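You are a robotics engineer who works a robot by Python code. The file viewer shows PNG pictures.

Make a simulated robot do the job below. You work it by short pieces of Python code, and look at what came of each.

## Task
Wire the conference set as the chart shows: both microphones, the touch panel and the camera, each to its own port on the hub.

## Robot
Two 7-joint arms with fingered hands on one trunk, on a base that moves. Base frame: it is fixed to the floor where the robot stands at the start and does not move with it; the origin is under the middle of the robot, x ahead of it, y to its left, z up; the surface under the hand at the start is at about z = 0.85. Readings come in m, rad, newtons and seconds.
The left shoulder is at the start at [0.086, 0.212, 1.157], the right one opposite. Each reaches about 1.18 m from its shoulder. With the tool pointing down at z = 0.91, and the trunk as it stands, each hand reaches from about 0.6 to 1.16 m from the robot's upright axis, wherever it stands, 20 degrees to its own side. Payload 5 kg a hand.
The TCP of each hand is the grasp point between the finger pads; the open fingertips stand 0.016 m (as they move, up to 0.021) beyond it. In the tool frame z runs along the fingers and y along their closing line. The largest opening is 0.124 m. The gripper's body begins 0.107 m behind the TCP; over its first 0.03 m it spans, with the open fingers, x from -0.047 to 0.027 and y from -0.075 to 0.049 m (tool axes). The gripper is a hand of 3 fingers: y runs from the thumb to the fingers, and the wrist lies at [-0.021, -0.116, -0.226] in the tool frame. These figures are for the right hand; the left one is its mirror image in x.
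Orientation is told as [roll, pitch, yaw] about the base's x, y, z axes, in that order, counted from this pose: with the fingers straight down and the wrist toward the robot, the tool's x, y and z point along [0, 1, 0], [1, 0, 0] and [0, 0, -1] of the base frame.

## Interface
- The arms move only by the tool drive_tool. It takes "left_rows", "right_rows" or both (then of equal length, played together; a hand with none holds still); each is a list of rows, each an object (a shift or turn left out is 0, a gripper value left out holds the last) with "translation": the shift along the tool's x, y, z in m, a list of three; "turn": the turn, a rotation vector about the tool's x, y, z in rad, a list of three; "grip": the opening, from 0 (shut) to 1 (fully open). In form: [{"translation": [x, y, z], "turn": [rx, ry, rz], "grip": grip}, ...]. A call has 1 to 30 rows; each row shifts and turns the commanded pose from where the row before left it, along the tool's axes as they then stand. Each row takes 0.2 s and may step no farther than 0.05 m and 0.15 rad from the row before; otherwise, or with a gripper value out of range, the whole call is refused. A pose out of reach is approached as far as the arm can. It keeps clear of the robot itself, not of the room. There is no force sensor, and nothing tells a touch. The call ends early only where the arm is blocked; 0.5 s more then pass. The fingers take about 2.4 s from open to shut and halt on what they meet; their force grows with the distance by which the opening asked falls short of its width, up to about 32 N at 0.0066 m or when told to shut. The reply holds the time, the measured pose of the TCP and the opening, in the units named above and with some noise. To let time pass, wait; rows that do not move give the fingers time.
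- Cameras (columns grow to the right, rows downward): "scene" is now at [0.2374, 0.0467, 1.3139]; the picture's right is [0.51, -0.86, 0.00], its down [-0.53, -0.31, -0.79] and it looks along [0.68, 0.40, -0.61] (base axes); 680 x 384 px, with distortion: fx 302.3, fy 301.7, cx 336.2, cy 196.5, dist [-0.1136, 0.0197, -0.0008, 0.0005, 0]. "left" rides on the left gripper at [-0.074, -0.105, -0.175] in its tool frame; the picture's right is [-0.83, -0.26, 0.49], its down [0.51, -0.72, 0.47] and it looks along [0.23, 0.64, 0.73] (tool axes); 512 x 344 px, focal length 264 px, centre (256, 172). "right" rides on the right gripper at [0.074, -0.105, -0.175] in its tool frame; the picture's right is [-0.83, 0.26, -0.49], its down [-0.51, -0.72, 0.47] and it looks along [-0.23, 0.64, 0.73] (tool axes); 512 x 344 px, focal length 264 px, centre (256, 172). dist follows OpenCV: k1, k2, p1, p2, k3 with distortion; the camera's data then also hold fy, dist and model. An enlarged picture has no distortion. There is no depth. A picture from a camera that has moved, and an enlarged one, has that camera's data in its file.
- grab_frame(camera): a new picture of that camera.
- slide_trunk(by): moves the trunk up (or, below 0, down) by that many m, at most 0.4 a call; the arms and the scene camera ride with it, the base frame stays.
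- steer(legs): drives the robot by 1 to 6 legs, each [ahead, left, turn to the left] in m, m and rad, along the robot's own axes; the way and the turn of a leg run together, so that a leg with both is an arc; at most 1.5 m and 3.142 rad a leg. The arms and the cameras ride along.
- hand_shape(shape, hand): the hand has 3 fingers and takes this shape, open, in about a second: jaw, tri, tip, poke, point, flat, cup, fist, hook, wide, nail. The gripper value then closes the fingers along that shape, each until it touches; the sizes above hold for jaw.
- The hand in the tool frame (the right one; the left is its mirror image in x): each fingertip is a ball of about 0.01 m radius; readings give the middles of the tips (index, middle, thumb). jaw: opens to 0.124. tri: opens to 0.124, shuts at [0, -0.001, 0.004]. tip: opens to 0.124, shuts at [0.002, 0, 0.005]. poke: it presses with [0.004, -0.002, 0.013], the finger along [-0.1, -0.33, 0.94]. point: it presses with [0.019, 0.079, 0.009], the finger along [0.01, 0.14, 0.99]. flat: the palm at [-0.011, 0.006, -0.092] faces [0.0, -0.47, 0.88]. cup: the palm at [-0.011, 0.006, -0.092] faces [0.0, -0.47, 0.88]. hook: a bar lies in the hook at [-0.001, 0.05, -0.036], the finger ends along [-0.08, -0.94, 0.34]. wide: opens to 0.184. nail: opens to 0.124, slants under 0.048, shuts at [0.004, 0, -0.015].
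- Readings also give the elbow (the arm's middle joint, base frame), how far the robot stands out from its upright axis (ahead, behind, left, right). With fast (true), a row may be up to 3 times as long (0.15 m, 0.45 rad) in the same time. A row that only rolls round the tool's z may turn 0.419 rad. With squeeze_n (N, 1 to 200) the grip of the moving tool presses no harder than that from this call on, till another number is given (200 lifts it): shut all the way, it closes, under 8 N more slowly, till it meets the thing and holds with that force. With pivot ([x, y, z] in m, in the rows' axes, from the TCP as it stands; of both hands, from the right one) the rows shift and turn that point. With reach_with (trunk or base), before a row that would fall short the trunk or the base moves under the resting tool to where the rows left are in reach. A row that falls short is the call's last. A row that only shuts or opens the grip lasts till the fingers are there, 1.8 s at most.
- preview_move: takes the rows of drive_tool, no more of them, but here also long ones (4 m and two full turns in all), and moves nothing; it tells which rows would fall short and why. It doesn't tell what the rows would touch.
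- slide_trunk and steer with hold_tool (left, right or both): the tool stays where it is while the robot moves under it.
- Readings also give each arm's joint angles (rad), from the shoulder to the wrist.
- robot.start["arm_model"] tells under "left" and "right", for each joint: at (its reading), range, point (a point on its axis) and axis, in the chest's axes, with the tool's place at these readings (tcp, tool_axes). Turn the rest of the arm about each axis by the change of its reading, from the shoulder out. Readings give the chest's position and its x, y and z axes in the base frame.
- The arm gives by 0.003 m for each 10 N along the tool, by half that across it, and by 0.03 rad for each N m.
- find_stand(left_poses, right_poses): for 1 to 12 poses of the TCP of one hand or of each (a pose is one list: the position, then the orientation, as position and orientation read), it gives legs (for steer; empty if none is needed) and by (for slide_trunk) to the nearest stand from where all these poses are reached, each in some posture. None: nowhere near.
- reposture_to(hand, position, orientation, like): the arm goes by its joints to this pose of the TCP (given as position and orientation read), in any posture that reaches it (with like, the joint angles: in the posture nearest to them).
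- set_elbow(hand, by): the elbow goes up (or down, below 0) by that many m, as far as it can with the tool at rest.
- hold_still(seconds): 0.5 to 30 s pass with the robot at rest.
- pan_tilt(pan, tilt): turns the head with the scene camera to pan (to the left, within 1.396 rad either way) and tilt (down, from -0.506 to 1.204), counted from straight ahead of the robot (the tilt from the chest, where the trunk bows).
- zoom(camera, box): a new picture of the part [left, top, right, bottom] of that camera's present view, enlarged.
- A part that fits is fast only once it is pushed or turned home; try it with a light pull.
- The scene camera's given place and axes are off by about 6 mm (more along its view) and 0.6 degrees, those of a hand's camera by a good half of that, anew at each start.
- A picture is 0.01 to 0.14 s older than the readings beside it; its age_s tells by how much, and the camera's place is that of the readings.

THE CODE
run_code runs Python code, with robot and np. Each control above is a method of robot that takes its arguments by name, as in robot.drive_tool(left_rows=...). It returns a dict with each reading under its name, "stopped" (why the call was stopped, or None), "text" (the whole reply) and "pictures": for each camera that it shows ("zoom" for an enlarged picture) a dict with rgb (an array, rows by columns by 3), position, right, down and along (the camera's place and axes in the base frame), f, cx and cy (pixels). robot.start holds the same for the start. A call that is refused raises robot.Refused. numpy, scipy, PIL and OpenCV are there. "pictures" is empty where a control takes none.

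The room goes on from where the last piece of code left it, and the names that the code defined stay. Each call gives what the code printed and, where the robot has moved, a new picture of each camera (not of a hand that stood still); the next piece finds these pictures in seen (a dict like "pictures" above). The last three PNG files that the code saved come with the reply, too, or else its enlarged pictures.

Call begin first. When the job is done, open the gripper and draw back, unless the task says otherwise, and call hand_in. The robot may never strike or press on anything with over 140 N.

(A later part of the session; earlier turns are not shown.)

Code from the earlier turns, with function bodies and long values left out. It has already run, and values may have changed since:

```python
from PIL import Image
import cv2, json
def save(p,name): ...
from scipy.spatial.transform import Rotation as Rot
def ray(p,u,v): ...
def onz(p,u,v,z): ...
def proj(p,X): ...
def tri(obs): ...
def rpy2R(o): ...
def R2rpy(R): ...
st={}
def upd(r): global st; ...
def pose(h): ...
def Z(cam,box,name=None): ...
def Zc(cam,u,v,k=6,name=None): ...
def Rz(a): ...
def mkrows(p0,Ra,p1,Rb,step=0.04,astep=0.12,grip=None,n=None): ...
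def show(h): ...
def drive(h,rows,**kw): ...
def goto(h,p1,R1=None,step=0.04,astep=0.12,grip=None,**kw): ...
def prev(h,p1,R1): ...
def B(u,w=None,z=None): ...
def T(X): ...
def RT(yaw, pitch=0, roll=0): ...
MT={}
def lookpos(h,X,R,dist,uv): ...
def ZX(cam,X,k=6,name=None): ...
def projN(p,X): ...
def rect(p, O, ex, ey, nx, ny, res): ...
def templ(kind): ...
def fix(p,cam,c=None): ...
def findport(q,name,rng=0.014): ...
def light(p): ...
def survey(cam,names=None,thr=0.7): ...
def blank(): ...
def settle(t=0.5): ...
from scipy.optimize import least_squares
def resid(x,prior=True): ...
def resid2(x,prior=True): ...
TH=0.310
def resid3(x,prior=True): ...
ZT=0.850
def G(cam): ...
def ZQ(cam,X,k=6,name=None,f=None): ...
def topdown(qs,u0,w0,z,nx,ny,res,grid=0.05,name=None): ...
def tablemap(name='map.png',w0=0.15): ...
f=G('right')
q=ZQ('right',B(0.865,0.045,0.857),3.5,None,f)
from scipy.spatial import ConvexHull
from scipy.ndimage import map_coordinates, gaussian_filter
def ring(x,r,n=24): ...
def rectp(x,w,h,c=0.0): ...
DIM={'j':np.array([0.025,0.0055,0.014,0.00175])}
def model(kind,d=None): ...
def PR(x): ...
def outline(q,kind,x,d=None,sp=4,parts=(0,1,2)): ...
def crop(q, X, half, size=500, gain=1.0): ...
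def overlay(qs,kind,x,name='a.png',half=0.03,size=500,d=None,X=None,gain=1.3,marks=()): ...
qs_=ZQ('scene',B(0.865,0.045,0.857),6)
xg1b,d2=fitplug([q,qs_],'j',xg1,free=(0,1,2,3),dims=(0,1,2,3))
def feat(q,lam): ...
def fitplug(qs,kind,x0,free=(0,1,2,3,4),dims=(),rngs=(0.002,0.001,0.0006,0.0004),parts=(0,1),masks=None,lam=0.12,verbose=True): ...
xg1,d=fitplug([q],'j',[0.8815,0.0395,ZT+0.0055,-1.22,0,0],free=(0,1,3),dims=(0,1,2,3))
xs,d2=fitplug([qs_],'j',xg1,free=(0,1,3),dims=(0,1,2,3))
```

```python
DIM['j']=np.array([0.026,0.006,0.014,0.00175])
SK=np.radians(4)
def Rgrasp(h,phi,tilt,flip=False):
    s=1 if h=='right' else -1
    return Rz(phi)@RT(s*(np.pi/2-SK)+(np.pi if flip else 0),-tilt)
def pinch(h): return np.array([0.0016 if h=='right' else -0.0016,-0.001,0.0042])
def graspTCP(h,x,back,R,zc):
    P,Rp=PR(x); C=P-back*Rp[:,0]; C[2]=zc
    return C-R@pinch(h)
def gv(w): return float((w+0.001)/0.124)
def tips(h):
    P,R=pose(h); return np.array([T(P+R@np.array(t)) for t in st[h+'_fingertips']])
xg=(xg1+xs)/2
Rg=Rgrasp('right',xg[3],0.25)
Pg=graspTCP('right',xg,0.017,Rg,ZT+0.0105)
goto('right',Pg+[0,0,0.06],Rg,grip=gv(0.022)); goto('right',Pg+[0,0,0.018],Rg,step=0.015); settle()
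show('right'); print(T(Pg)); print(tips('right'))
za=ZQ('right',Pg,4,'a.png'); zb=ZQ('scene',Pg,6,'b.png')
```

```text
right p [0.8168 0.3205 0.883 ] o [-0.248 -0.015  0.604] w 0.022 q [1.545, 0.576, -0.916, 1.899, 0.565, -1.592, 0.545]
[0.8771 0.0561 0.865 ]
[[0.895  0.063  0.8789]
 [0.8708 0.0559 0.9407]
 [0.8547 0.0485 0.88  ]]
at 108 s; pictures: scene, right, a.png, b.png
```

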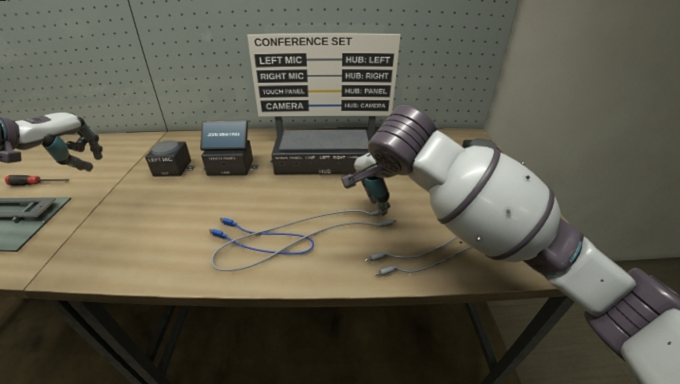

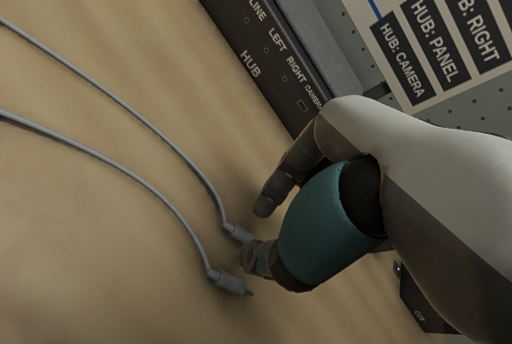

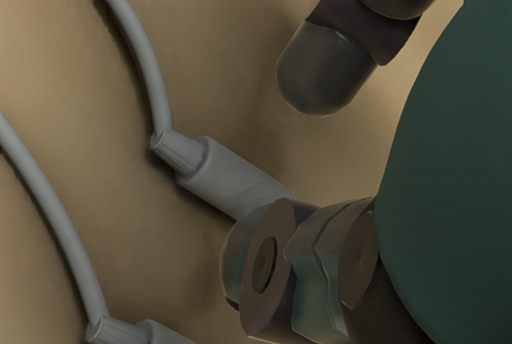

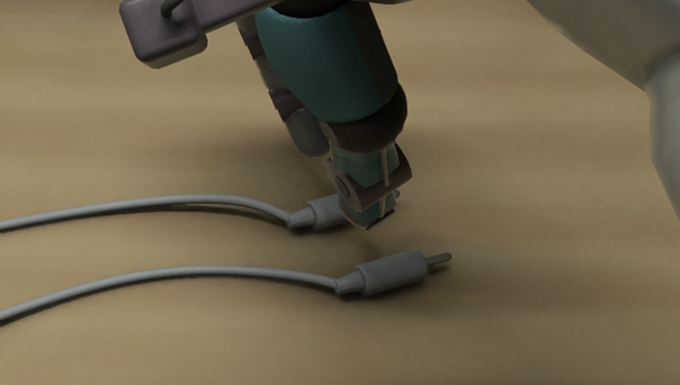

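```python
def rel(h,d,n=1,**kw):
    # shift given in the table frame
    P,R=pose(h); return drive(h,[{'translation':(R.T@B(np.array(d,float))/n).tolist()}]*n,**kw)
def ballov(q,h,X,half=0.04,size=500):
    o=crop(q,X,half,size,1.4); im=o['rgb'].copy()
    for t in tips(h)[[0,2]]:
        c=projN(o,B(t)); r=0.01*o['f']/((B(t)-o['position'])@o['along']); cv2.circle(im,(int(c[0]),int(c[1])),int(r),(255,0,0),1)
    return im
rel('right',[0,0,-0.012],2); print(tips('right')[[0,2]].ravel())
for i in range(4):
    rel('right',[0,0,-0.0018]); print(T(st['right_position']),tips('right')[[0,2]].ravel())
settle()
za=ZQ('right',Pg,4); zb=ZQ('scene',Pg,6)
Image.fromarray(np.hstack([ballov(za,'right',Pg),ballov(zb,'right',Pg)])).save('a.png')
```

```text
[0.8953 0.0644 0.8696 0.855  0.0498 0.8707]
[0.8748 0.057  0.8705] [0.8941 0.0639 0.8664 0.8538 0.0494 0.8675]
[0.8747 0.0559 0.8689] [0.894  0.0629 0.8648 0.8537 0.0483 0.8659]
[0.8746 0.0575 0.8675] [0.894  0.0645 0.8634 0.8537 0.0499 0.8645]
[0.8746 0.0575 0.8673] [0.894  0.0645 0.8633 0.8537 0.0499 0.8642]
at 112 s; pictures: scene, right, a.png
```

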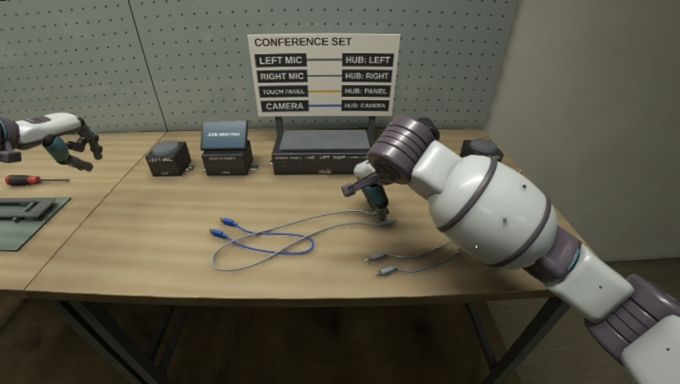

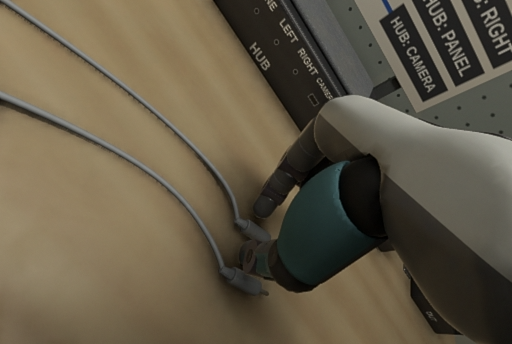

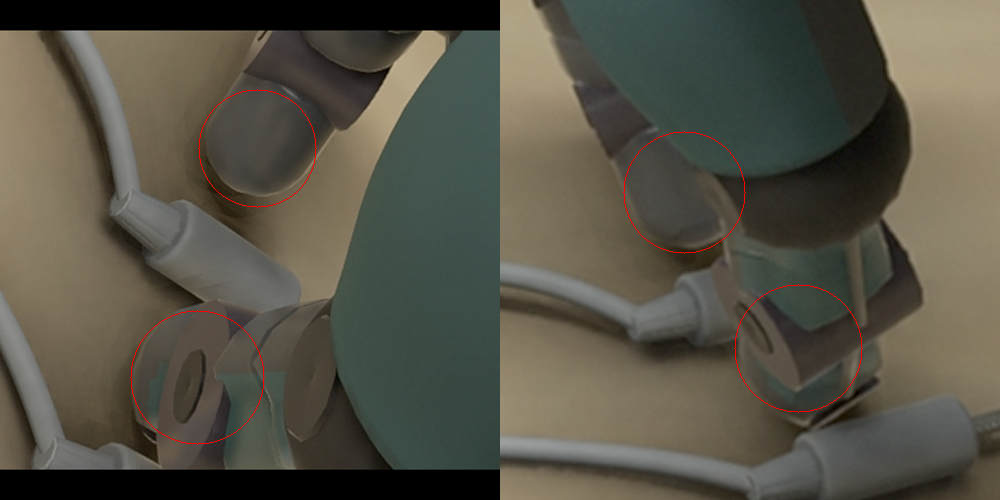

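```python
rel('right',[0,0,0.001])
r=drive('right',[{'grip':0.0}],squeeze_n=12); print(r['right_grip_width'],r['right_fingertips'])
r=drive('right',[{}]*2); print(r['right_grip_width'],r['right_fingertips'])
za=ZQ('right',Pg,4)
rel('right',[0,0,0.032],4); settle(); print(st['right_grip_width'],st['right_fingertips'])
C=pose('right')[0]
zb=ZQ('right',C,4); zc=ZQ('scene',C,6)
Image.fromarray(np.hstack([crop(za,Pg,0.04,450,1.4)['rgb'],crop(zb,C,0.04,450,1.4)['rgb'],crop(zc,C,0.04,450,1.4)['rgb']])).save('a.png')
```

```text
0.0054 [[0.0022, 0.0157, 0.0055], [-0.013, -0.0038, -0.0563], [-0.0001, -0.0139, 0.0038]]
0.0007 [[0.0031, 0.0106, 0.0064], [-0.0128, -0.0043, -0.0626], [0.0005, -0.0111, 0.0025]]
0.0 [[0.0034, 0.0048, 0.0039], [-0.0129, -0.0034, -0.07], [0.0003, -0.0088, 0.0013]]
at 115 s; pictures: scene, right, a.png
```

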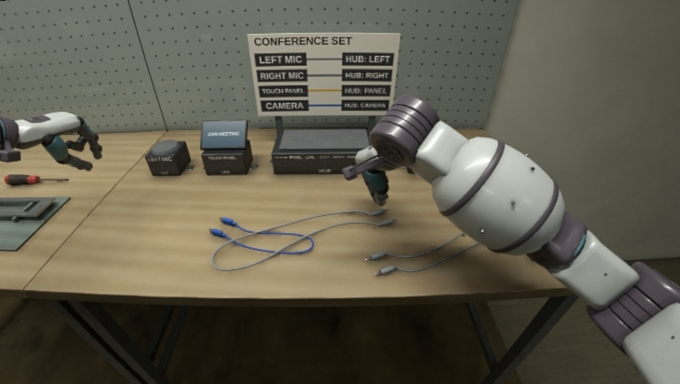

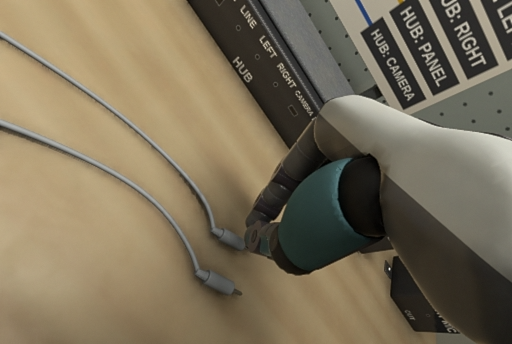

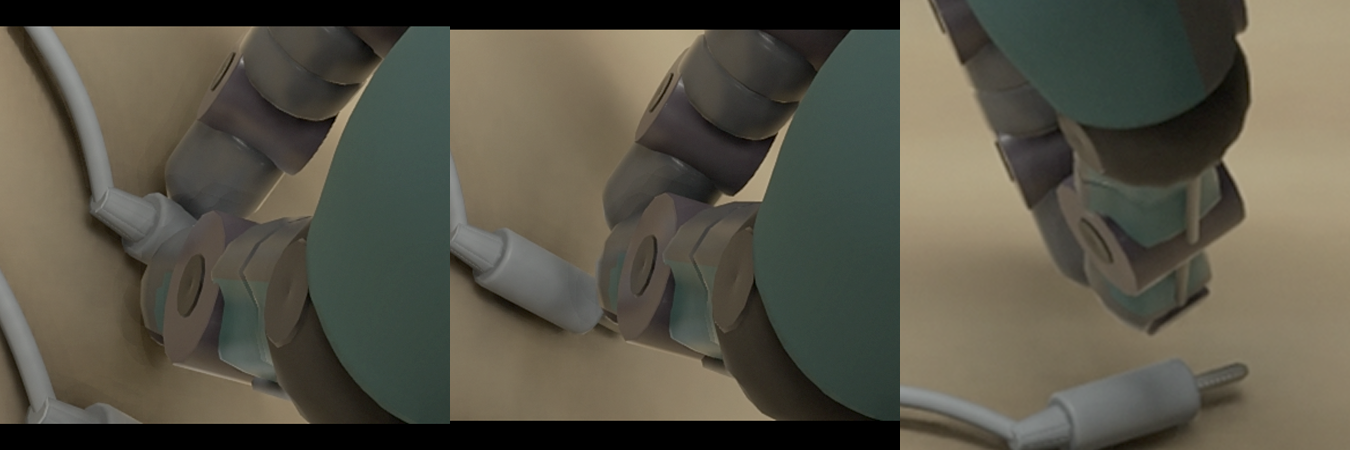

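```python
goto('right',B(0.88,0.10,0.96),RT(np.pi/2))
upd(robot.hand_shape(shape='nail',hand='right'))
ims=[]
for w in [0.045,0.035,0.028,0.022,0.016,0.012,0.006]:
    drive('right',[{'grip':gv(w)}],squeeze_n=200); drive('right',[{}]*3); print(w,st['right_grip_width'],st['right_fingertips'])
    if w in(0.035,0.022,0.012): ims.append(crop(ZQ('scene',pose('right')[0]+[0,0,0.03],6),pose('right')[0]+[0,0,0.03],0.06,450,1.5)['rgb'])
Image.fromarray(np.hstack(ims)).save('a.png')
```

```text
0.045 0.0444 [[0.0031, 0.0317, -0.0146], [-0.0132, -0.0042, -0.0571], [0.0026, -0.0329, -0.0165]]
0.035 0.0363 [[0.004, 0.0274, -0.0139], [-0.0132, -0.0042, -0.0571], [0.0026, -0.029, -0.0173]]
0.028 0.0283 [[0.0045, 0.024, -0.0158], [-0.0132, -0.0052, -0.0567], [0.0038, -0.0245, -0.016]]
0.022 0.0218 [[0.005, 0.022, -0.0142], [-0.012, -0.0039, -0.0565], [0.0034, -0.0218, -0.0167]]
0.016 0.0157 [[0.0054, 0.0194, -0.0141], [-0.013, -0.0032, -0.0568], [0.0036, -0.0196, -0.0162]]
0.012 0.0119 [[0.0047, 0.0169, -0.0147], [-0.013, -0.0041, -0.0571], [0.0029, -0.0168, -0.0162]]
0.006 0.0065 [[0.0059, 0.0138, -0.0138], [-0.0134, -0.0037, -0.0568], [0.0038, -0.0151, -0.0169]]
at 132 s; pictures: scene, right, a.png
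```

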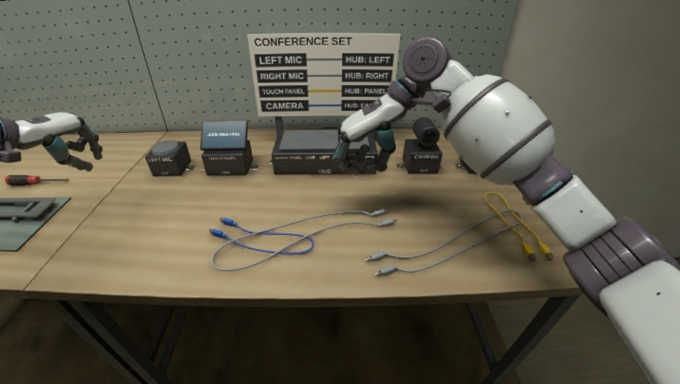

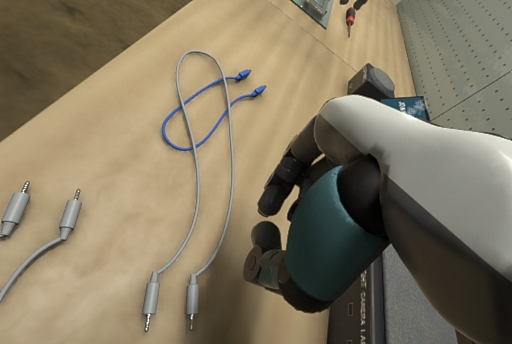

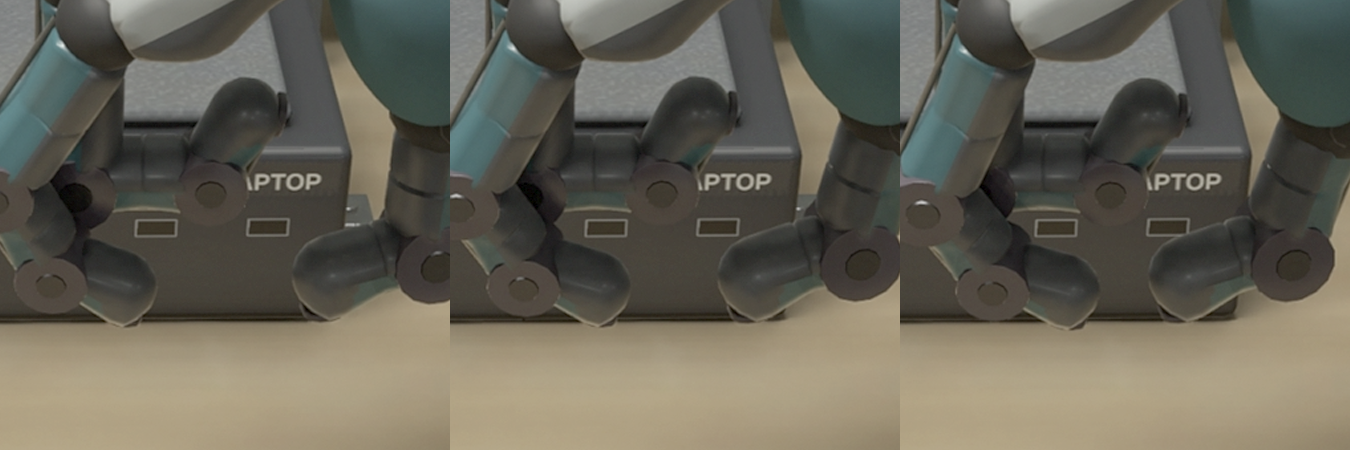

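```python
goto('right',B(0.70,0.16,1.10),RT(np.pi/2,0.5),grip=gv(0.014)); drive('right',[{}]*4); show('right')
P,R=pose('right'); q=ZQ('scene',P+R@np.array([0,0,-0.03]),4)
print('view dir in tool',R.T@(P-q['position'])/np.linalg.norm(P-q['position']),st['right_fingertips'])
im=rect(q,P+R@np.array([0.004,0,-0.03]),-R[:,1],R[:,2],1100,550,0.00015); im=(255*(im/255.)**(1/1.5)).astype(np.uint8)
for y in range(-8,9):
    c=int(549.5+y*0.01/0.00015); cv2.line(im,(c,0),(c,549),(255,255,255) if y==0 else (120,160,120),1); cv2.putText(im,str(-y*10),(c+2,12),0,0.4,(255,255,0),1)
for z in range(-7,2):
    c=int(274.5+(z*0.01+0.03)/0.00015); cv2.line(im,(0,c),(1099,c),(120,160,120),1); cv2.putText(im,str(z*10),(2,c-2),0,0.4,(255,255,0),1)
Image.fromarray(im).save('a.png')
```

```text
right p [0.6208 0.366  1.0984] o [0.504 0.001 1.878] w 0.015 q [1.82, 0.463, -0.817, 1.642, 2.009, -1.744, -0.143]
view dir in tool [-0.9994 -0.0148  0.0303] [[0.0057, 0.0183, -0.0143], [-0.0134, -0.0037, -0.0568], [0.0032, -0.0195, -0.0169]]
at 134 s; pictures: scene, right, a.png
```

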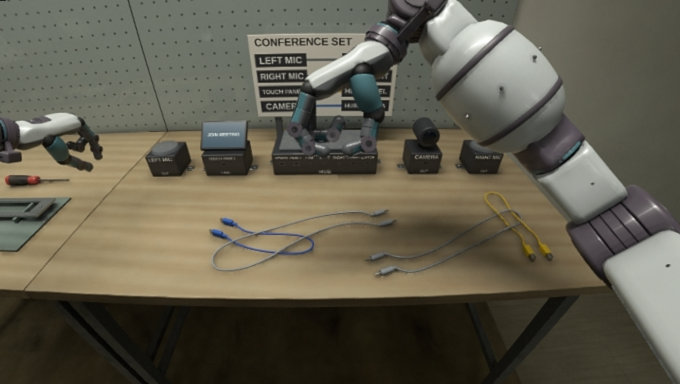

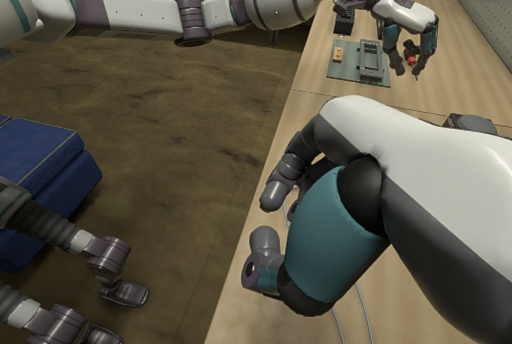

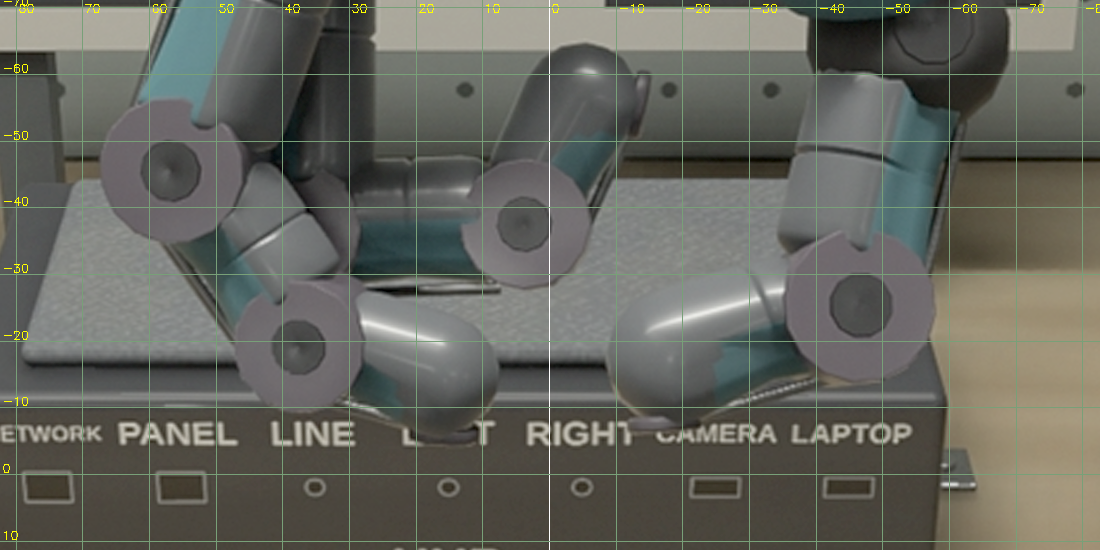

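```python
def measure(kind,x0,cams_=('scene',),name='a.png',free=(0,1,3),rngs=(0.004,0.002,0.001,0.0006,0.0004)):
    qs=[ZQ(c,B(np.array(x0[:3])),6 if c=='scene' else 4) for c in cams_]
    x=fitplug(qs,kind,x0,free=free,rngs=rngs)
    if name: overlay(qs,kind,x,name,half=0.035,size=400)
    return x
def nudge(h,x,side,dist,yaw,back=0.013,off=0.020):
    # side=+1: push the plug toward its own left
    P,Rp=PR(x); n=Rp[:,1]*side; n[2]=0; R=RT(yaw)
    C=P-back*Rp[:,0]-n*off; C[2]=ZT+0.0135
    S_=C-R@pinch(h)
    if st[h+'_shape']!='tip': upd(robot.hand_shape(shape='tip',hand=h))
    goto(h,S_+[0,0,0.05],R,grip=0.01); drive(h,[{'grip':0.01}],squeeze_n=5)
    goto(h,S_+[0,0,0.02],R,step=0.015); goto(h,S_,R,step=0.007); print(tips(h)[[0,2]])
    rel(h,T(n*(dist+0.005)),int(dist/0.008)+1); rel(h,T(-n*0.004)); rel(h,[0,0,0.07],3)
xg1=measure('j',xg,name=None)
goto('right',B(0.82,0.06,1.0),RT(np.radians(111)))
nudge('right',xg1,+1,0.045,xg1[3]+np.pi)
goto('right',B(0.90,-0.03,0.95),RT(0.3)); settle()
tablemap();
```

```text
fit [0.8807 0.0404 0.8555] deg [-67.3   0.    0. ] n [131] inl [0.94] 
[[0.8386 0.092  0.8608]
 [0.8715 0.0147 0.8635]]
at 150 s; pictures: scene, right, map.png
```

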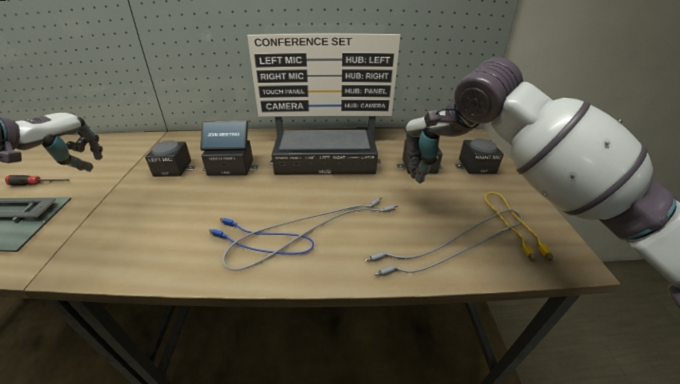

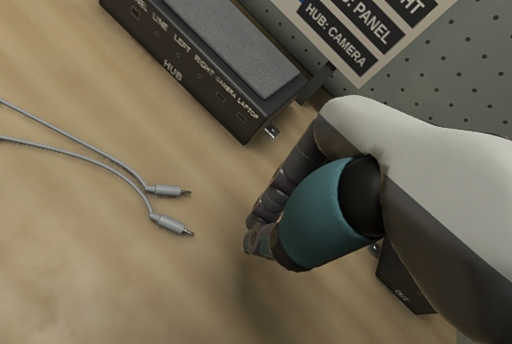

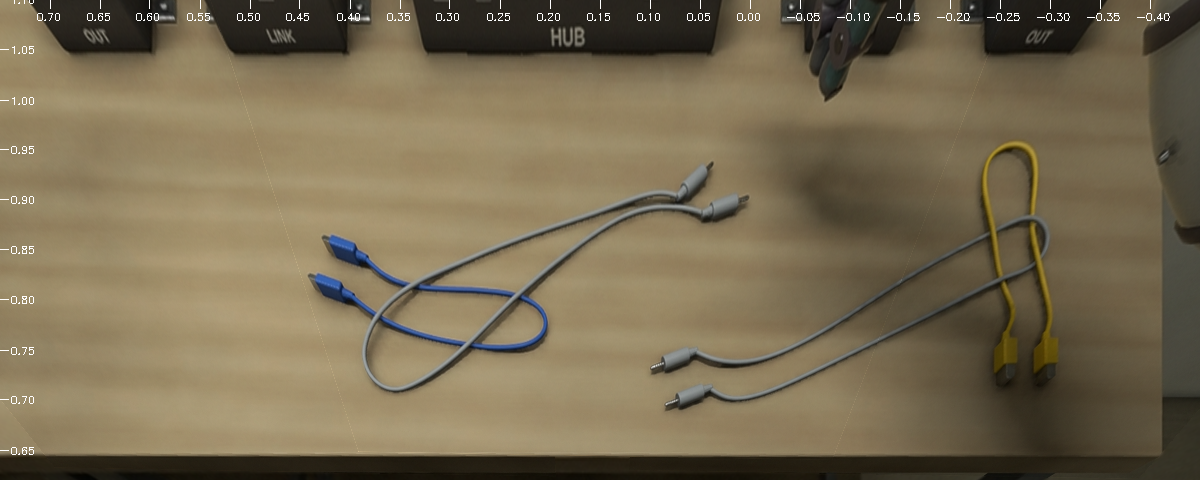

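```python
def setw(h,w,sq=200):
    g=max(0.0,gv(w))
    for i in range(4):
        drive(h,[{'grip':g}],squeeze_n=sq); drive(h,[{}]*2)
        if abs(st[h+'_grip_width']-w)<0.003: return
    print('width',st[h+'_grip_width'])
def nudge(h,x,side,dist,yaw,back=0.013,off=0.020):
    P,Rp=PR(x); n=Rp[:,1]*side; n[2]=0; R=RT(yaw)
    C=P-back*Rp[:,0]-n*off; C[2]=ZT+0.0138
    S_=C-R@pinch(h)
    if st[h+'_shape']!='tip': upd(robot.hand_shape(shape='tip',hand=h))
    setw(h,0.001); assert st[h+'_grip_width']<0.005
    goto(h,S_+[0,0,0.05],R)
    goto(h,S_+[0,0,0.02],R,step=0.015); goto(h,S_,R,step=0.007); print(tips(h)[[0,2]])
    rel(h,T(n*(dist+0.005)),int(dist/0.008)+1); rel(h,T(-n*0.004)); rel(h,[0,0,0.07],3)
xg1=measure('j',[0.929,0.046,ZT+.006,np.radians(-42),0,0],('right',),'a.png')
xg2=measure('j',[0.896,0.014,ZT+.006,np.radians(-72),0,0],('right',),'b.png')
```

```text
fit [0.9239 0.0467 0.856 ] deg [-46.1   0.    0. ] n [157] inl [0.85] 
fit [0.894  0.0153 0.856 ] deg [-70.2   0.    0. ] n [186] inl [0.86]
at 154 s; pictures: a.png, b.png
```

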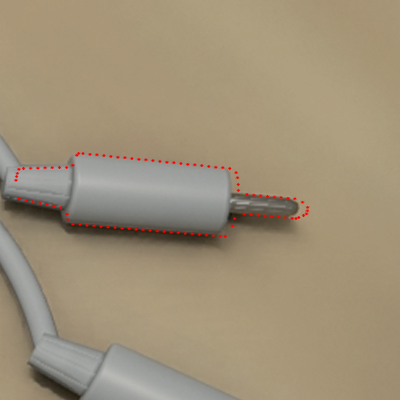

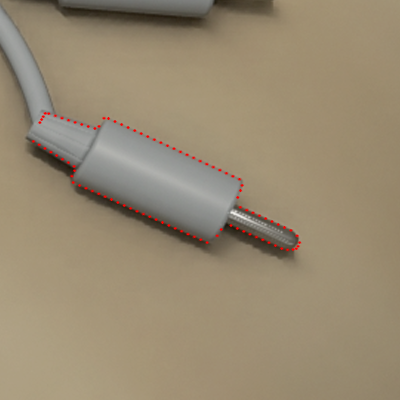

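```python
def measure(kind,x0,cams_=('scene',),name='a.png',free=(0,1,3)):
    qs=[ZQ(c,B(np.array(x0[:3])),6 if c=='scene' else 4) for c in cams_]
    x=fitplug(qs,kind,x0,free=free,rngs=(0.004,0.004,0.003,0.002),verbose=False)
    x=fitplug(qs,kind,x,free=free,rngs=(0.002,0.001,0.0006,0.0004))
    if name: overlay(qs,kind,x,name,half=0.035,size=400)
    return x
nudge('right',xg2,-1,0.05,xg2[3]+np.pi,back=0.011,off=0.0175)
goto('right',B(0.92,-0.03,0.95),RT(0.4)); settle()
tablemap();
```

```text
[[0.9014 0.0385 0.8649]
 [0.9112 0.0252 0.8646]]
at 176 s; pictures: scene, right, map.png
```

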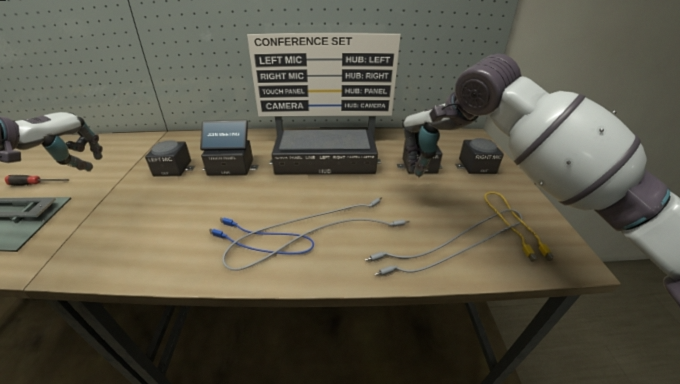

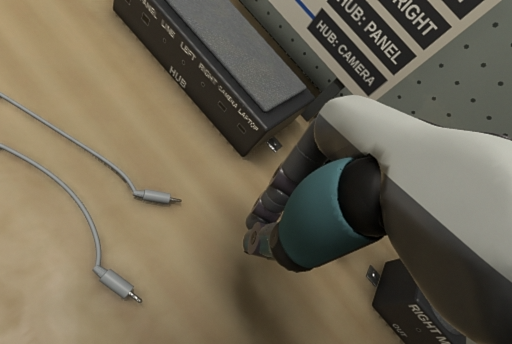

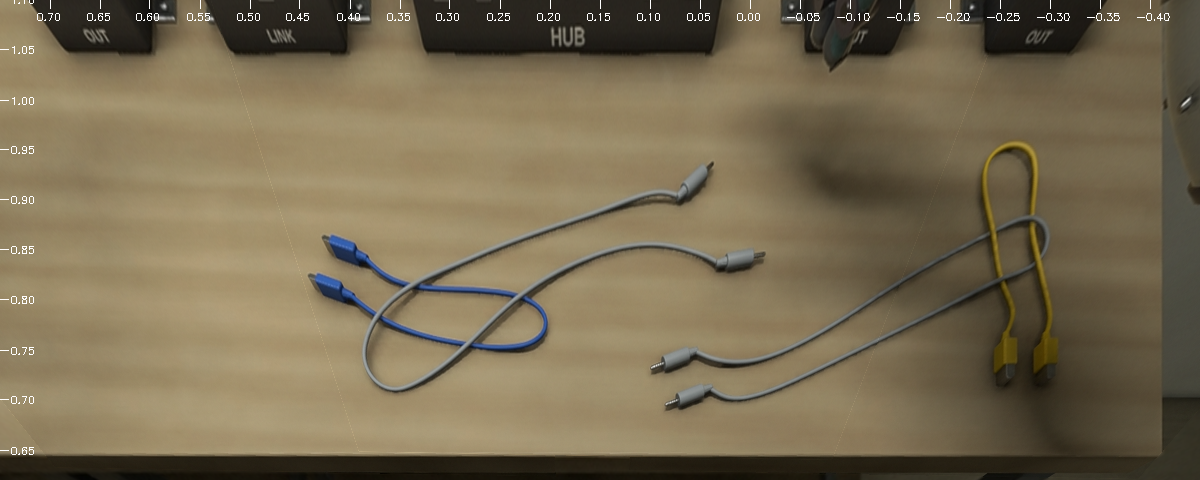

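```python
def pframe(h):
    # pinch frame in tool axes: a = plug direction at no tilt, b = thumb->index, c = along fingers
    s=1 if h=='right' else -1
    b=np.array([0.002*s,0.038,0.0022]); b/=np.linalg.norm(b)
    a=np.array([-s,0,0.]); a-=b*(a@b); a/=np.linalg.norm(a)
    c=np.array([0,0,1.]); c-=a*(c@a)+b*(c@b); c/=np.linalg.norm(c)
    return a,b*s,c,np.array([0.0043*s,0,-0.0155])
def Rnail(h,phi,tilt,roll=0):
    a,l,c,o=pframe(h)
    F=np.array([a,l,-c]).T   # forward, left, up in tool axes
    return Rz(TH+phi)@Rot.from_euler('x',roll).as_matrix()@Rot.from_euler('y',-tilt).as_matrix()@F.T
def ppos(h):
    P,R=pose(h); return P+R@pframe(h)[3]
def gotop(h,C,R,**kw): return goto(h,C-R@pframe(h)[3],R,**kw)
print(np.linalg.det(Rnail('right',0,0.5)),np.linalg.det(Rnail('left',0,0.5)))
xg1=measure('j',xg1,('right','scene'))
upd(robot.hand_shape(shape='nail',hand='right')); setw('right',0.022)
TILT=np.radians(30)
Rg=Rnail('right',xg1[3],TILT); P,Rp=PR(xg1); C=P-0.0175*Rp[:,0]; C[2]=ZT+0.0112
print(prev('right',C-Rg@pframe('right')[3],Rg))
gotop('right',C+[0,0,0.06],Rg); gotop('right',C+[0,0,0.012],Rg,step=0.015); settle()
print(T(C),T(ppos('right')),tips('right')[[0,2]]); show('right')
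za=ZQ('right',C,4); zb=ZQ('scene',C,6)
Image.fromarray(np.hstack([ballov(za,'right',C),ballov(zb,'right',C)])).save('b.png')
```

```text
1.0 1.0
fit [0.9233 0.0478 0.856 ] deg [-45.9   0.    0. ] n [192, 117] inl [0.88, 0.5] 
every row is in reach
right fingertips at the last pose, as now bent (base frame): [[0.859, 0.354, 0.861], [0.839, 0.331, 0.905], [0.837, 0.315, 0.862]]
[0.9111 0.0604 0.8612] [0.9101 0.0614 0.8718] [[0.926  0.0764 0.8717]
 [0.8943 0.0458 0.8726]]
right p [0.8584 0.3312 0.8605] o [-0.522 -0.08   1.056] w 0.0229 q [1.628, 0.686, -1.131, 1.873, 0.559, -1.194, 0.204]
at 188 s; pictures: scene, right, a.png, b.png
```

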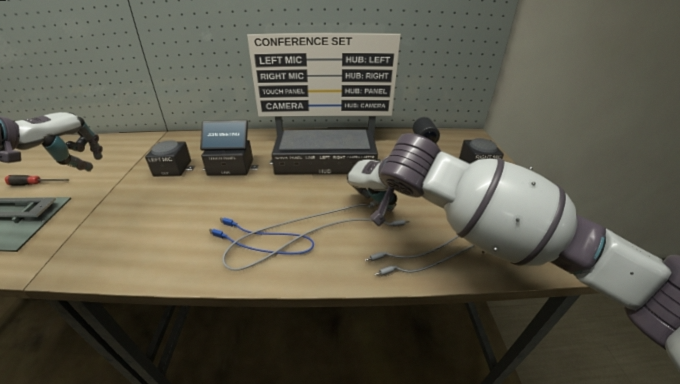

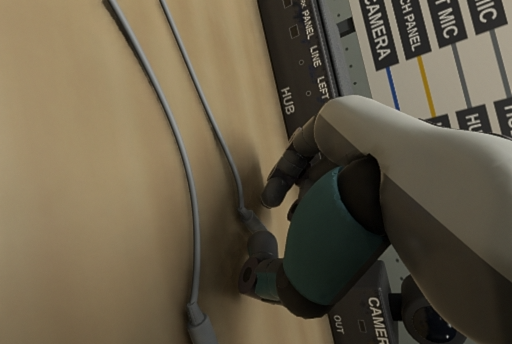

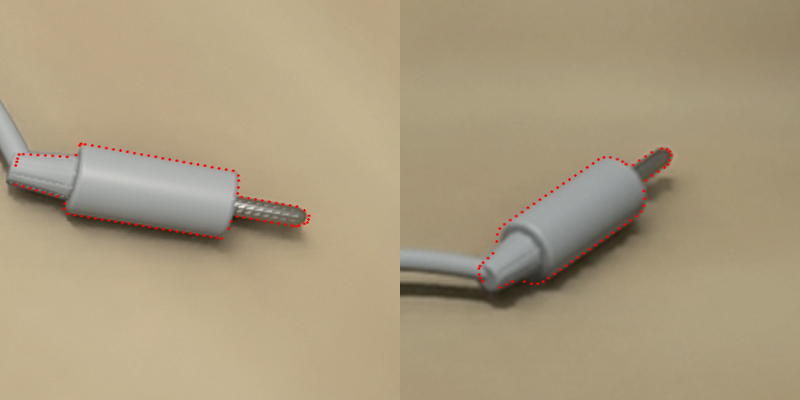

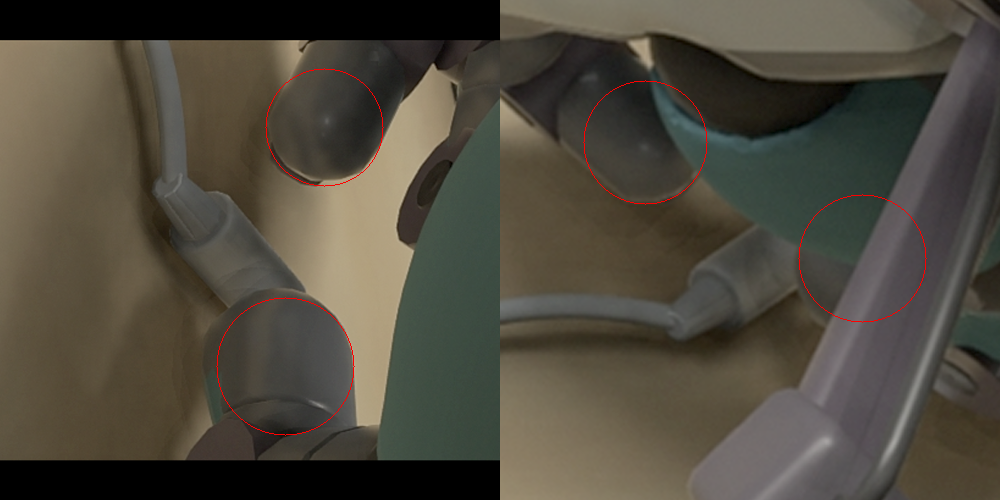

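```python
def touchdown(h,z0=ZT+0.0135):
    dz=ppos(h)[2]-z0
    if dz>0.001: rel(h,[0,0,-dz],max(1,int(dz/0.005)))
    zs=[ppos(h)[2]]
    for i in range(4):
        rel(h,[0,0,-0.0012]); zs.append(ppos(h)[2])
    print('down',np.array(zs)-ZT)
touchdown('right')
r=drive('right',[{'grip':0.0}],squeeze_n=5); print(r['right_grip_width'],r['right_fingertips'])
for i in range(3):
    r=drive('right',[{}]*3); print(r['right_grip_width'],r['right_fingertips'],ppos('right')[2]-ZT)
za=ZQ('right',C,4)
rel('right',[0,0,0.032],4); settle(); print(st['right_grip_width'],st['right_fingertips'])
C2=ppos('right')
zb=ZQ('right',C2,4); zc=ZQ('scene',C2,6)
Image.fromarray(np.hstack([crop(za,C,0.04,450,1.4)['rgb'],crop(zb,C2,0.04,450,1.4)['rgb'],crop(zc,C2,0.04,450,1.4)['rgb']])).save('a.png')
```

```text
down [0.0128 0.0125 0.0124 0.0119 0.0115]
0.0097 [[0.0061, 0.0136, -0.0139], [-0.013, -0.0035, -0.0565], [0.0024, -0.0172, -0.0169]]
0.006 [[0.006, 0.0113, -0.0152], [-0.0135, -0.004, -0.0657], [0.0027, -0.0147, -0.0168]] 0.012742359038673823
0.006 [[0.006, 0.0113, -0.0152], [-0.0129, -0.0042, -0.0677], [0.0027, -0.0147, -0.0168]] 0.012742359038673823
0.006 [[0.006, 0.0113, -0.0152], [-0.0129, -0.0042, -0.0677], [0.0027, -0.0147, -0.0168]] 0.012742359038673823
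0.0056 [[0.0053, 0.01, -0.0145], [-0.0126, -0.0038, -0.0647], [0.003, -0.016, -0.0173]]
at 196 s; pictures: scene, right, a.png
```

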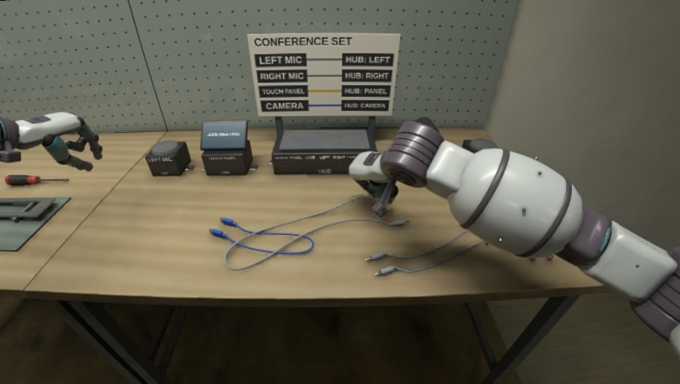

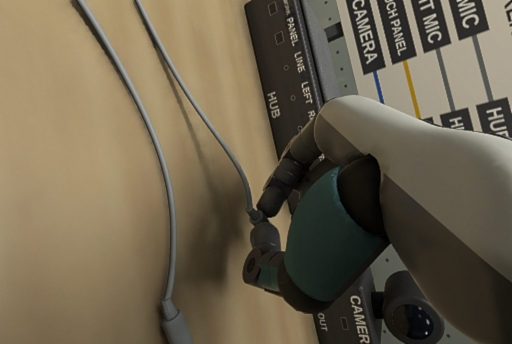

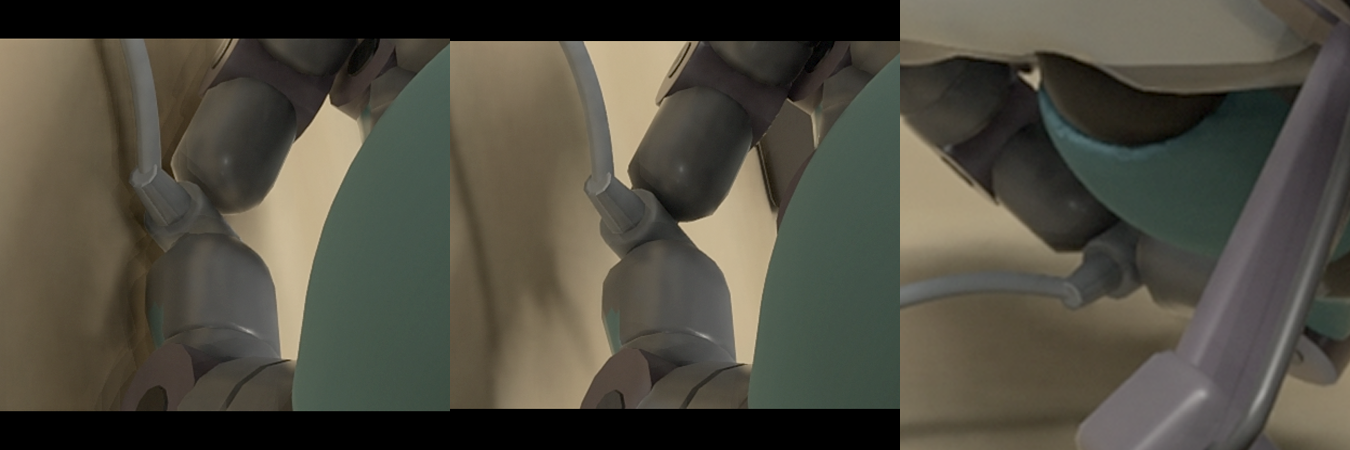

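```python
gotop('right',B(0.93,0.14,0.90),Rnail('right',0,TILT),step=0.02,astep=0.08); print(st['right_grip_width'],st['right_fingertips']); show('right')
def obs_pose(h,X,az,el,dist,uv=None,spin=0.0):
    # camera sits at azimuth az (table frame, seen from X) and elevation el; spin turns it about the line of sight
    if uv is None: uv=(385,130) if h=='left' else (127,130)
    c,Rc=MT[h]; d=np.array([(uv[0]-256)/264,(uv[1]-172)/264,1]); d/=np.linalg.norm(d); dt=Rc@d
    dw=-B(np.cos(el)*np.cos(az),np.cos(el)*np.sin(az),np.sin(el))
    def fr(a,b):
        e=np.cross(a,b); e/=np.linalg.norm(e); return np.array([a,e,np.cross(a,e)]).T
    R=Rot.from_rotvec(dw*spin).as_matrix()@fr(dw,np.array([0,0,-1.]))@fr(dt,np.array([0,0,1.])).T
    cam=X-dist*dw; return cam-R@c,R
X=ppos('right')
for az,el,sp in [(90,30,0),(100,30,-0.5),(100,30,0.5),(110,35,-0.8),(110,35,0.8),(120,30,0)]:
    P,R=obs_pose('left',X,np.radians(az),np.radians(el),0.30,spin=sp)
    print(az,el,sp,'tcp',T(P),'wrist',T(P+R@np.array([0.021,-0.116,-0.226])),prev('left',P,R)[:60])
```

```text
0.0057 [[0.0053, 0.01, -0.0145], [-0.0126, -0.0038, -0.0647], [0.0039, -0.0162, -0.0163]]
right p [0.8545 0.4211 0.8889] o [-0.523 -0.075  1.87 ] w 0.0057 q [1.751, 0.63, -1.164, 1.625, 1.391, -0.887, -0.871]
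90 30 0 tcp [1.0374 0.2662 0.9163] wrist [1.0134 0.4603 1.0798] every row is in reach
left fingertips at the last pose, as n
100 30 -0.5 tcp [0.9738 0.2986 0.8773] wrist [0.9409 0.4868 1.046 ] every row is in reach
left fingertips at the last pose, as n
100 30 0.5 tcp [1.0291 0.2565 0.9658] wrist [0.9522 0.4486 1.1146] every row is in reach
left fingertips at the last pose, as n
110 35 -0.8 tcp [0.9126 0.3033 0.8769] wrist [0.8664 0.4748 1.0597] every row is in reach
left fingertips at the last pose, as n
110 35 0.8 tcp [1.0091 0.245  1.0022] wrist [0.8961 0.4132 1.1568] every row is in reach
left fingertips at the last pose, as n
120 30 0 tcp [0.9598 0.3025 0.9163] wrist [0.842  0.4586 1.0798] every row is in reach
left fingertips at the last pose, as n
at 198 s; pictures: scene, right
```

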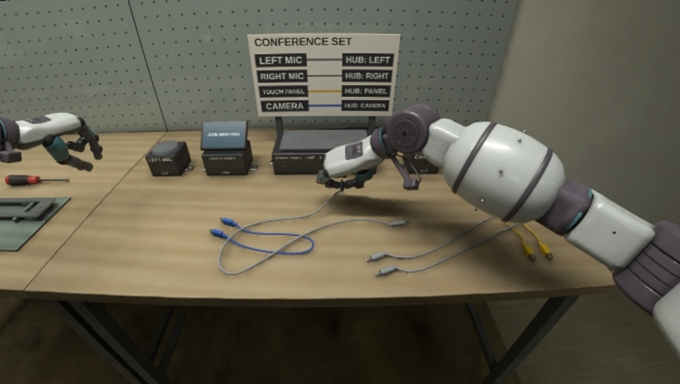

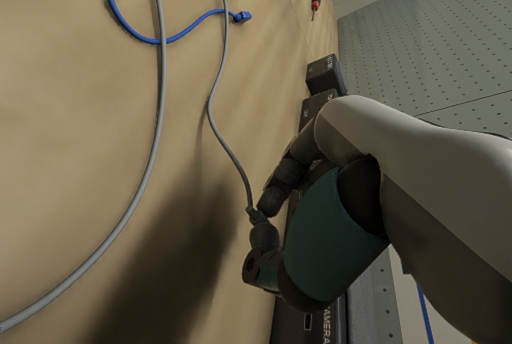

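```python
def handpts(h):
    s=1 if h=='right' else -1
    return [(np.array([0,0,0.005]),0.02),(np.array([0,0.04,-0.035]),0.028),(np.array([0,-0.04,-0.035]),0.022),(np.array([-0.01*s,0.02,-0.09]),0.04),(np.array([-0.01*s,-0.04,-0.11]),0.045),(np.array([-0.015*s,-0.07,-0.17]),0.045),(np.array([-0.021*s,-0.116,-0.226]),0.075),(np.array([0.074*s,-0.105,-0.175]),0.025)]
BOX=[((1.047,0.038,0.85),(1.20,0.327,0.93)),((1.047,0.595,0.85),(1.14,0.69,0.935)),((1.047,-0.325,0.85),(1.14,-0.232,0.935)),((1.04,0.395,0.85),(1.15,0.53,1.01)),((1.04,-0.145,0.85),(1.14,-0.052,1.0)),((1.19,-0.04,0.85),(1.3,0.42,1.25)),((0.64,-0.42,0.5),(1.4,2,0.85)),((1.33,-2,0.5),(1.5,2,2))]
def clear(h,P,R):
    m=9
    for c,r in handpts(h):
        X=T(P+R@c)
        for lo,hi in BOX: m=min(m,np.linalg.norm(np.maximum(0,np.maximum(np.array(lo)-X,X-np.array(hi))))-r)
    return m
def clear2(h,P,R):
    o='left' if h=='right' else 'right'; Po,Ro=pose(o)
    return min(np.linalg.norm(P+R@c-Po-Ro@c2)-r-r2 for c,r in handpts(h) for c2,r2 in handpts(o))
P,R=obs_pose('left',X,np.radians(100),np.radians(25),0.34,uv=(320,150),spin=0.3)
print(T(P),clear('left',P,R),clear2('left',P,R),prev('left',P,R)[:60])
goto('left',P+[0,0,0.06],R); goto('left',P,R); settle(); show('left')
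def views(X,cams_=('left','scene','right'),k=6): return [ZQ(c,X,k) for c in cams_]
def sheet(qs,X,half=0.03,size=450,name='a.png',gain=1.5): Image.fromarray(np.hstack([crop(q,X,half,size,gain)['rgb'] for q in qs])).save(name)
X=ppos('right'); qs=views(X); sheet(qs,X,0.04); print(st['right_grip_width'],st['right_fingertips'])
```

```text
[0.9863 0.2778 0.9554] 0.03746672411613049 0.058499081535843996 every row is in reach
left fingertips at the last pose, as n
left p [0.856  0.5643 0.9568] o [ 0.289 -0.435 -1.325] w 0.0114 q [1.553, 0.475, -0.496, 1.25, 1.689, -1.368, -1.237]
0.0057 [[0.0053, 0.01, -0.0145], [-0.0126, -0.0038, -0.0647], [0.0039, -0.0162, -0.0163]]
at 203 s; pictures: scene, left, a.png
```

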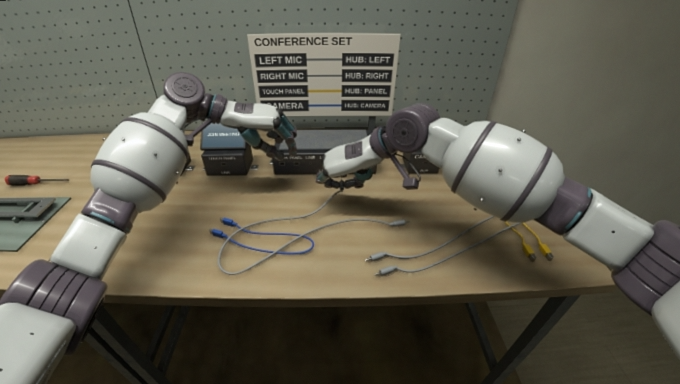

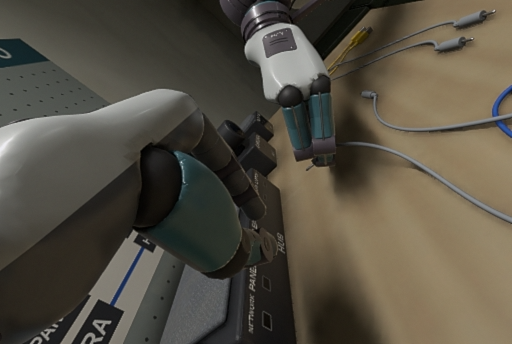

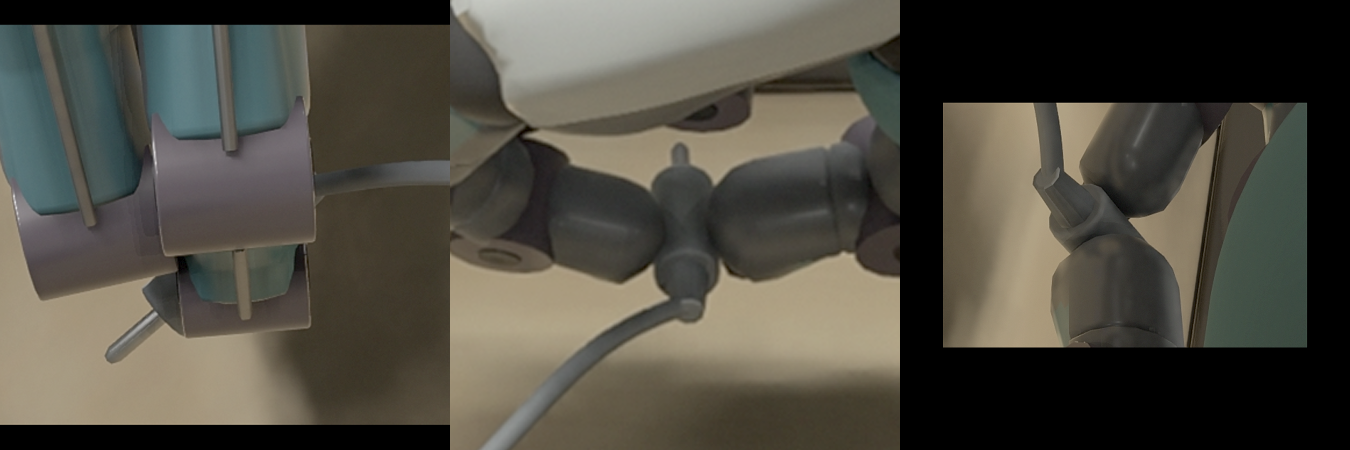

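```python
cs=[crop(q,X,0.04,450) for q in qs]
tip,e1=tri([(cs[0],107,360),(cs[1],231,143)]); end,e2=tri([(cs[1],239,311),(cs[2],146,178)])
print(T(tip),e1,T(end),e2,np.linalg.norm(tip-end),T(X))
def from2(tip,end,Lp):
    a=T(tip)-T(end); a/=np.linalg.norm(a); return np.r_[T(tip)-Lp*a,np.arctan2(a[1],a[0]),-np.arcsin(a[2]),0]
x0=from2(tip,end,0.014); print(x0,np.degrees(x0[3:]))
overlay(qs,'j',x0,'a.png',half=0.035,size=450,X=X,gain=1.5)
```

```text
[0.9636 0.1389 0.8948] [0.00011915465810537837, 0.00011915465810566228] [0.9118 0.1392 0.8943] [4.4783652430332214e-05, 4.4783652430538246e-05] 0.0517730935442231 [0.9301 0.1411 0.8999]
[ 0.9496  0.139   0.8947 -0.0067 -0.0099  0.    ] [-0.3849 -0.5685  0.    ]
at 203 s; pictures: a.png
```

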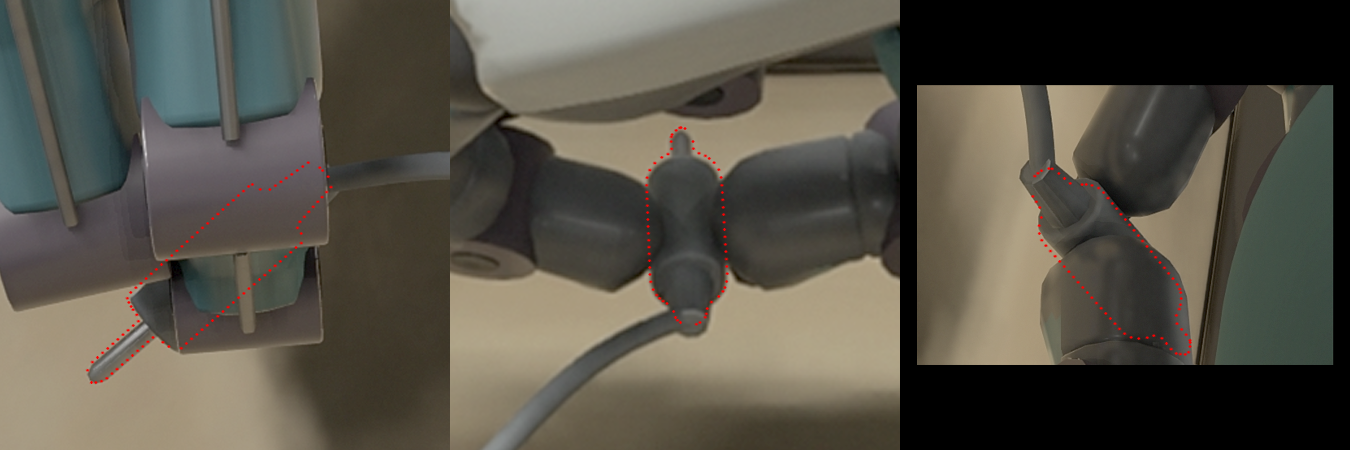

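```python
def inhand(h,x):
    P,R=pose(h); Pp,Rp=PR(x); return R.T@(Pp-P),R.T@Rp
def plugnow(h,ih):
    P,R=pose(h); Rp=R@ih[1]; return np.r_[T(P+R@ih[0]),Rot.from_matrix(Rz(-TH)@Rp).as_euler('ZYX')]
IH=inhand('right',x0)
rel('left',[-0.04,0,0.10],3); rel('right',[0,0,0.10],6)
def base():
    b=st['robot x, y, heading']; return np.r_[T([b[0],b[1],0])[:2],b[2]-TH]
def basego(u,w,hd=0.0,**kw):
    b=base(); d=Rz(-b[2])@np.array([u-b[0],w-b[1],0])
    upd(robot.steer(legs=[[float(d[0]),float(d[1]),float(hd-b[2])]],**kw)); print('base',base())
print(base())
basego(0.15,0.63); print(st['right_grip_width'],T(ppos('right')))
```

```text
[ 0.0855  0.1705 -0.015 ]
base [0.1455 0.6358 0.008 ]
0.0 [0.9896 0.6286 0.9989]
at 210 s; pictures: scene, right, left
```

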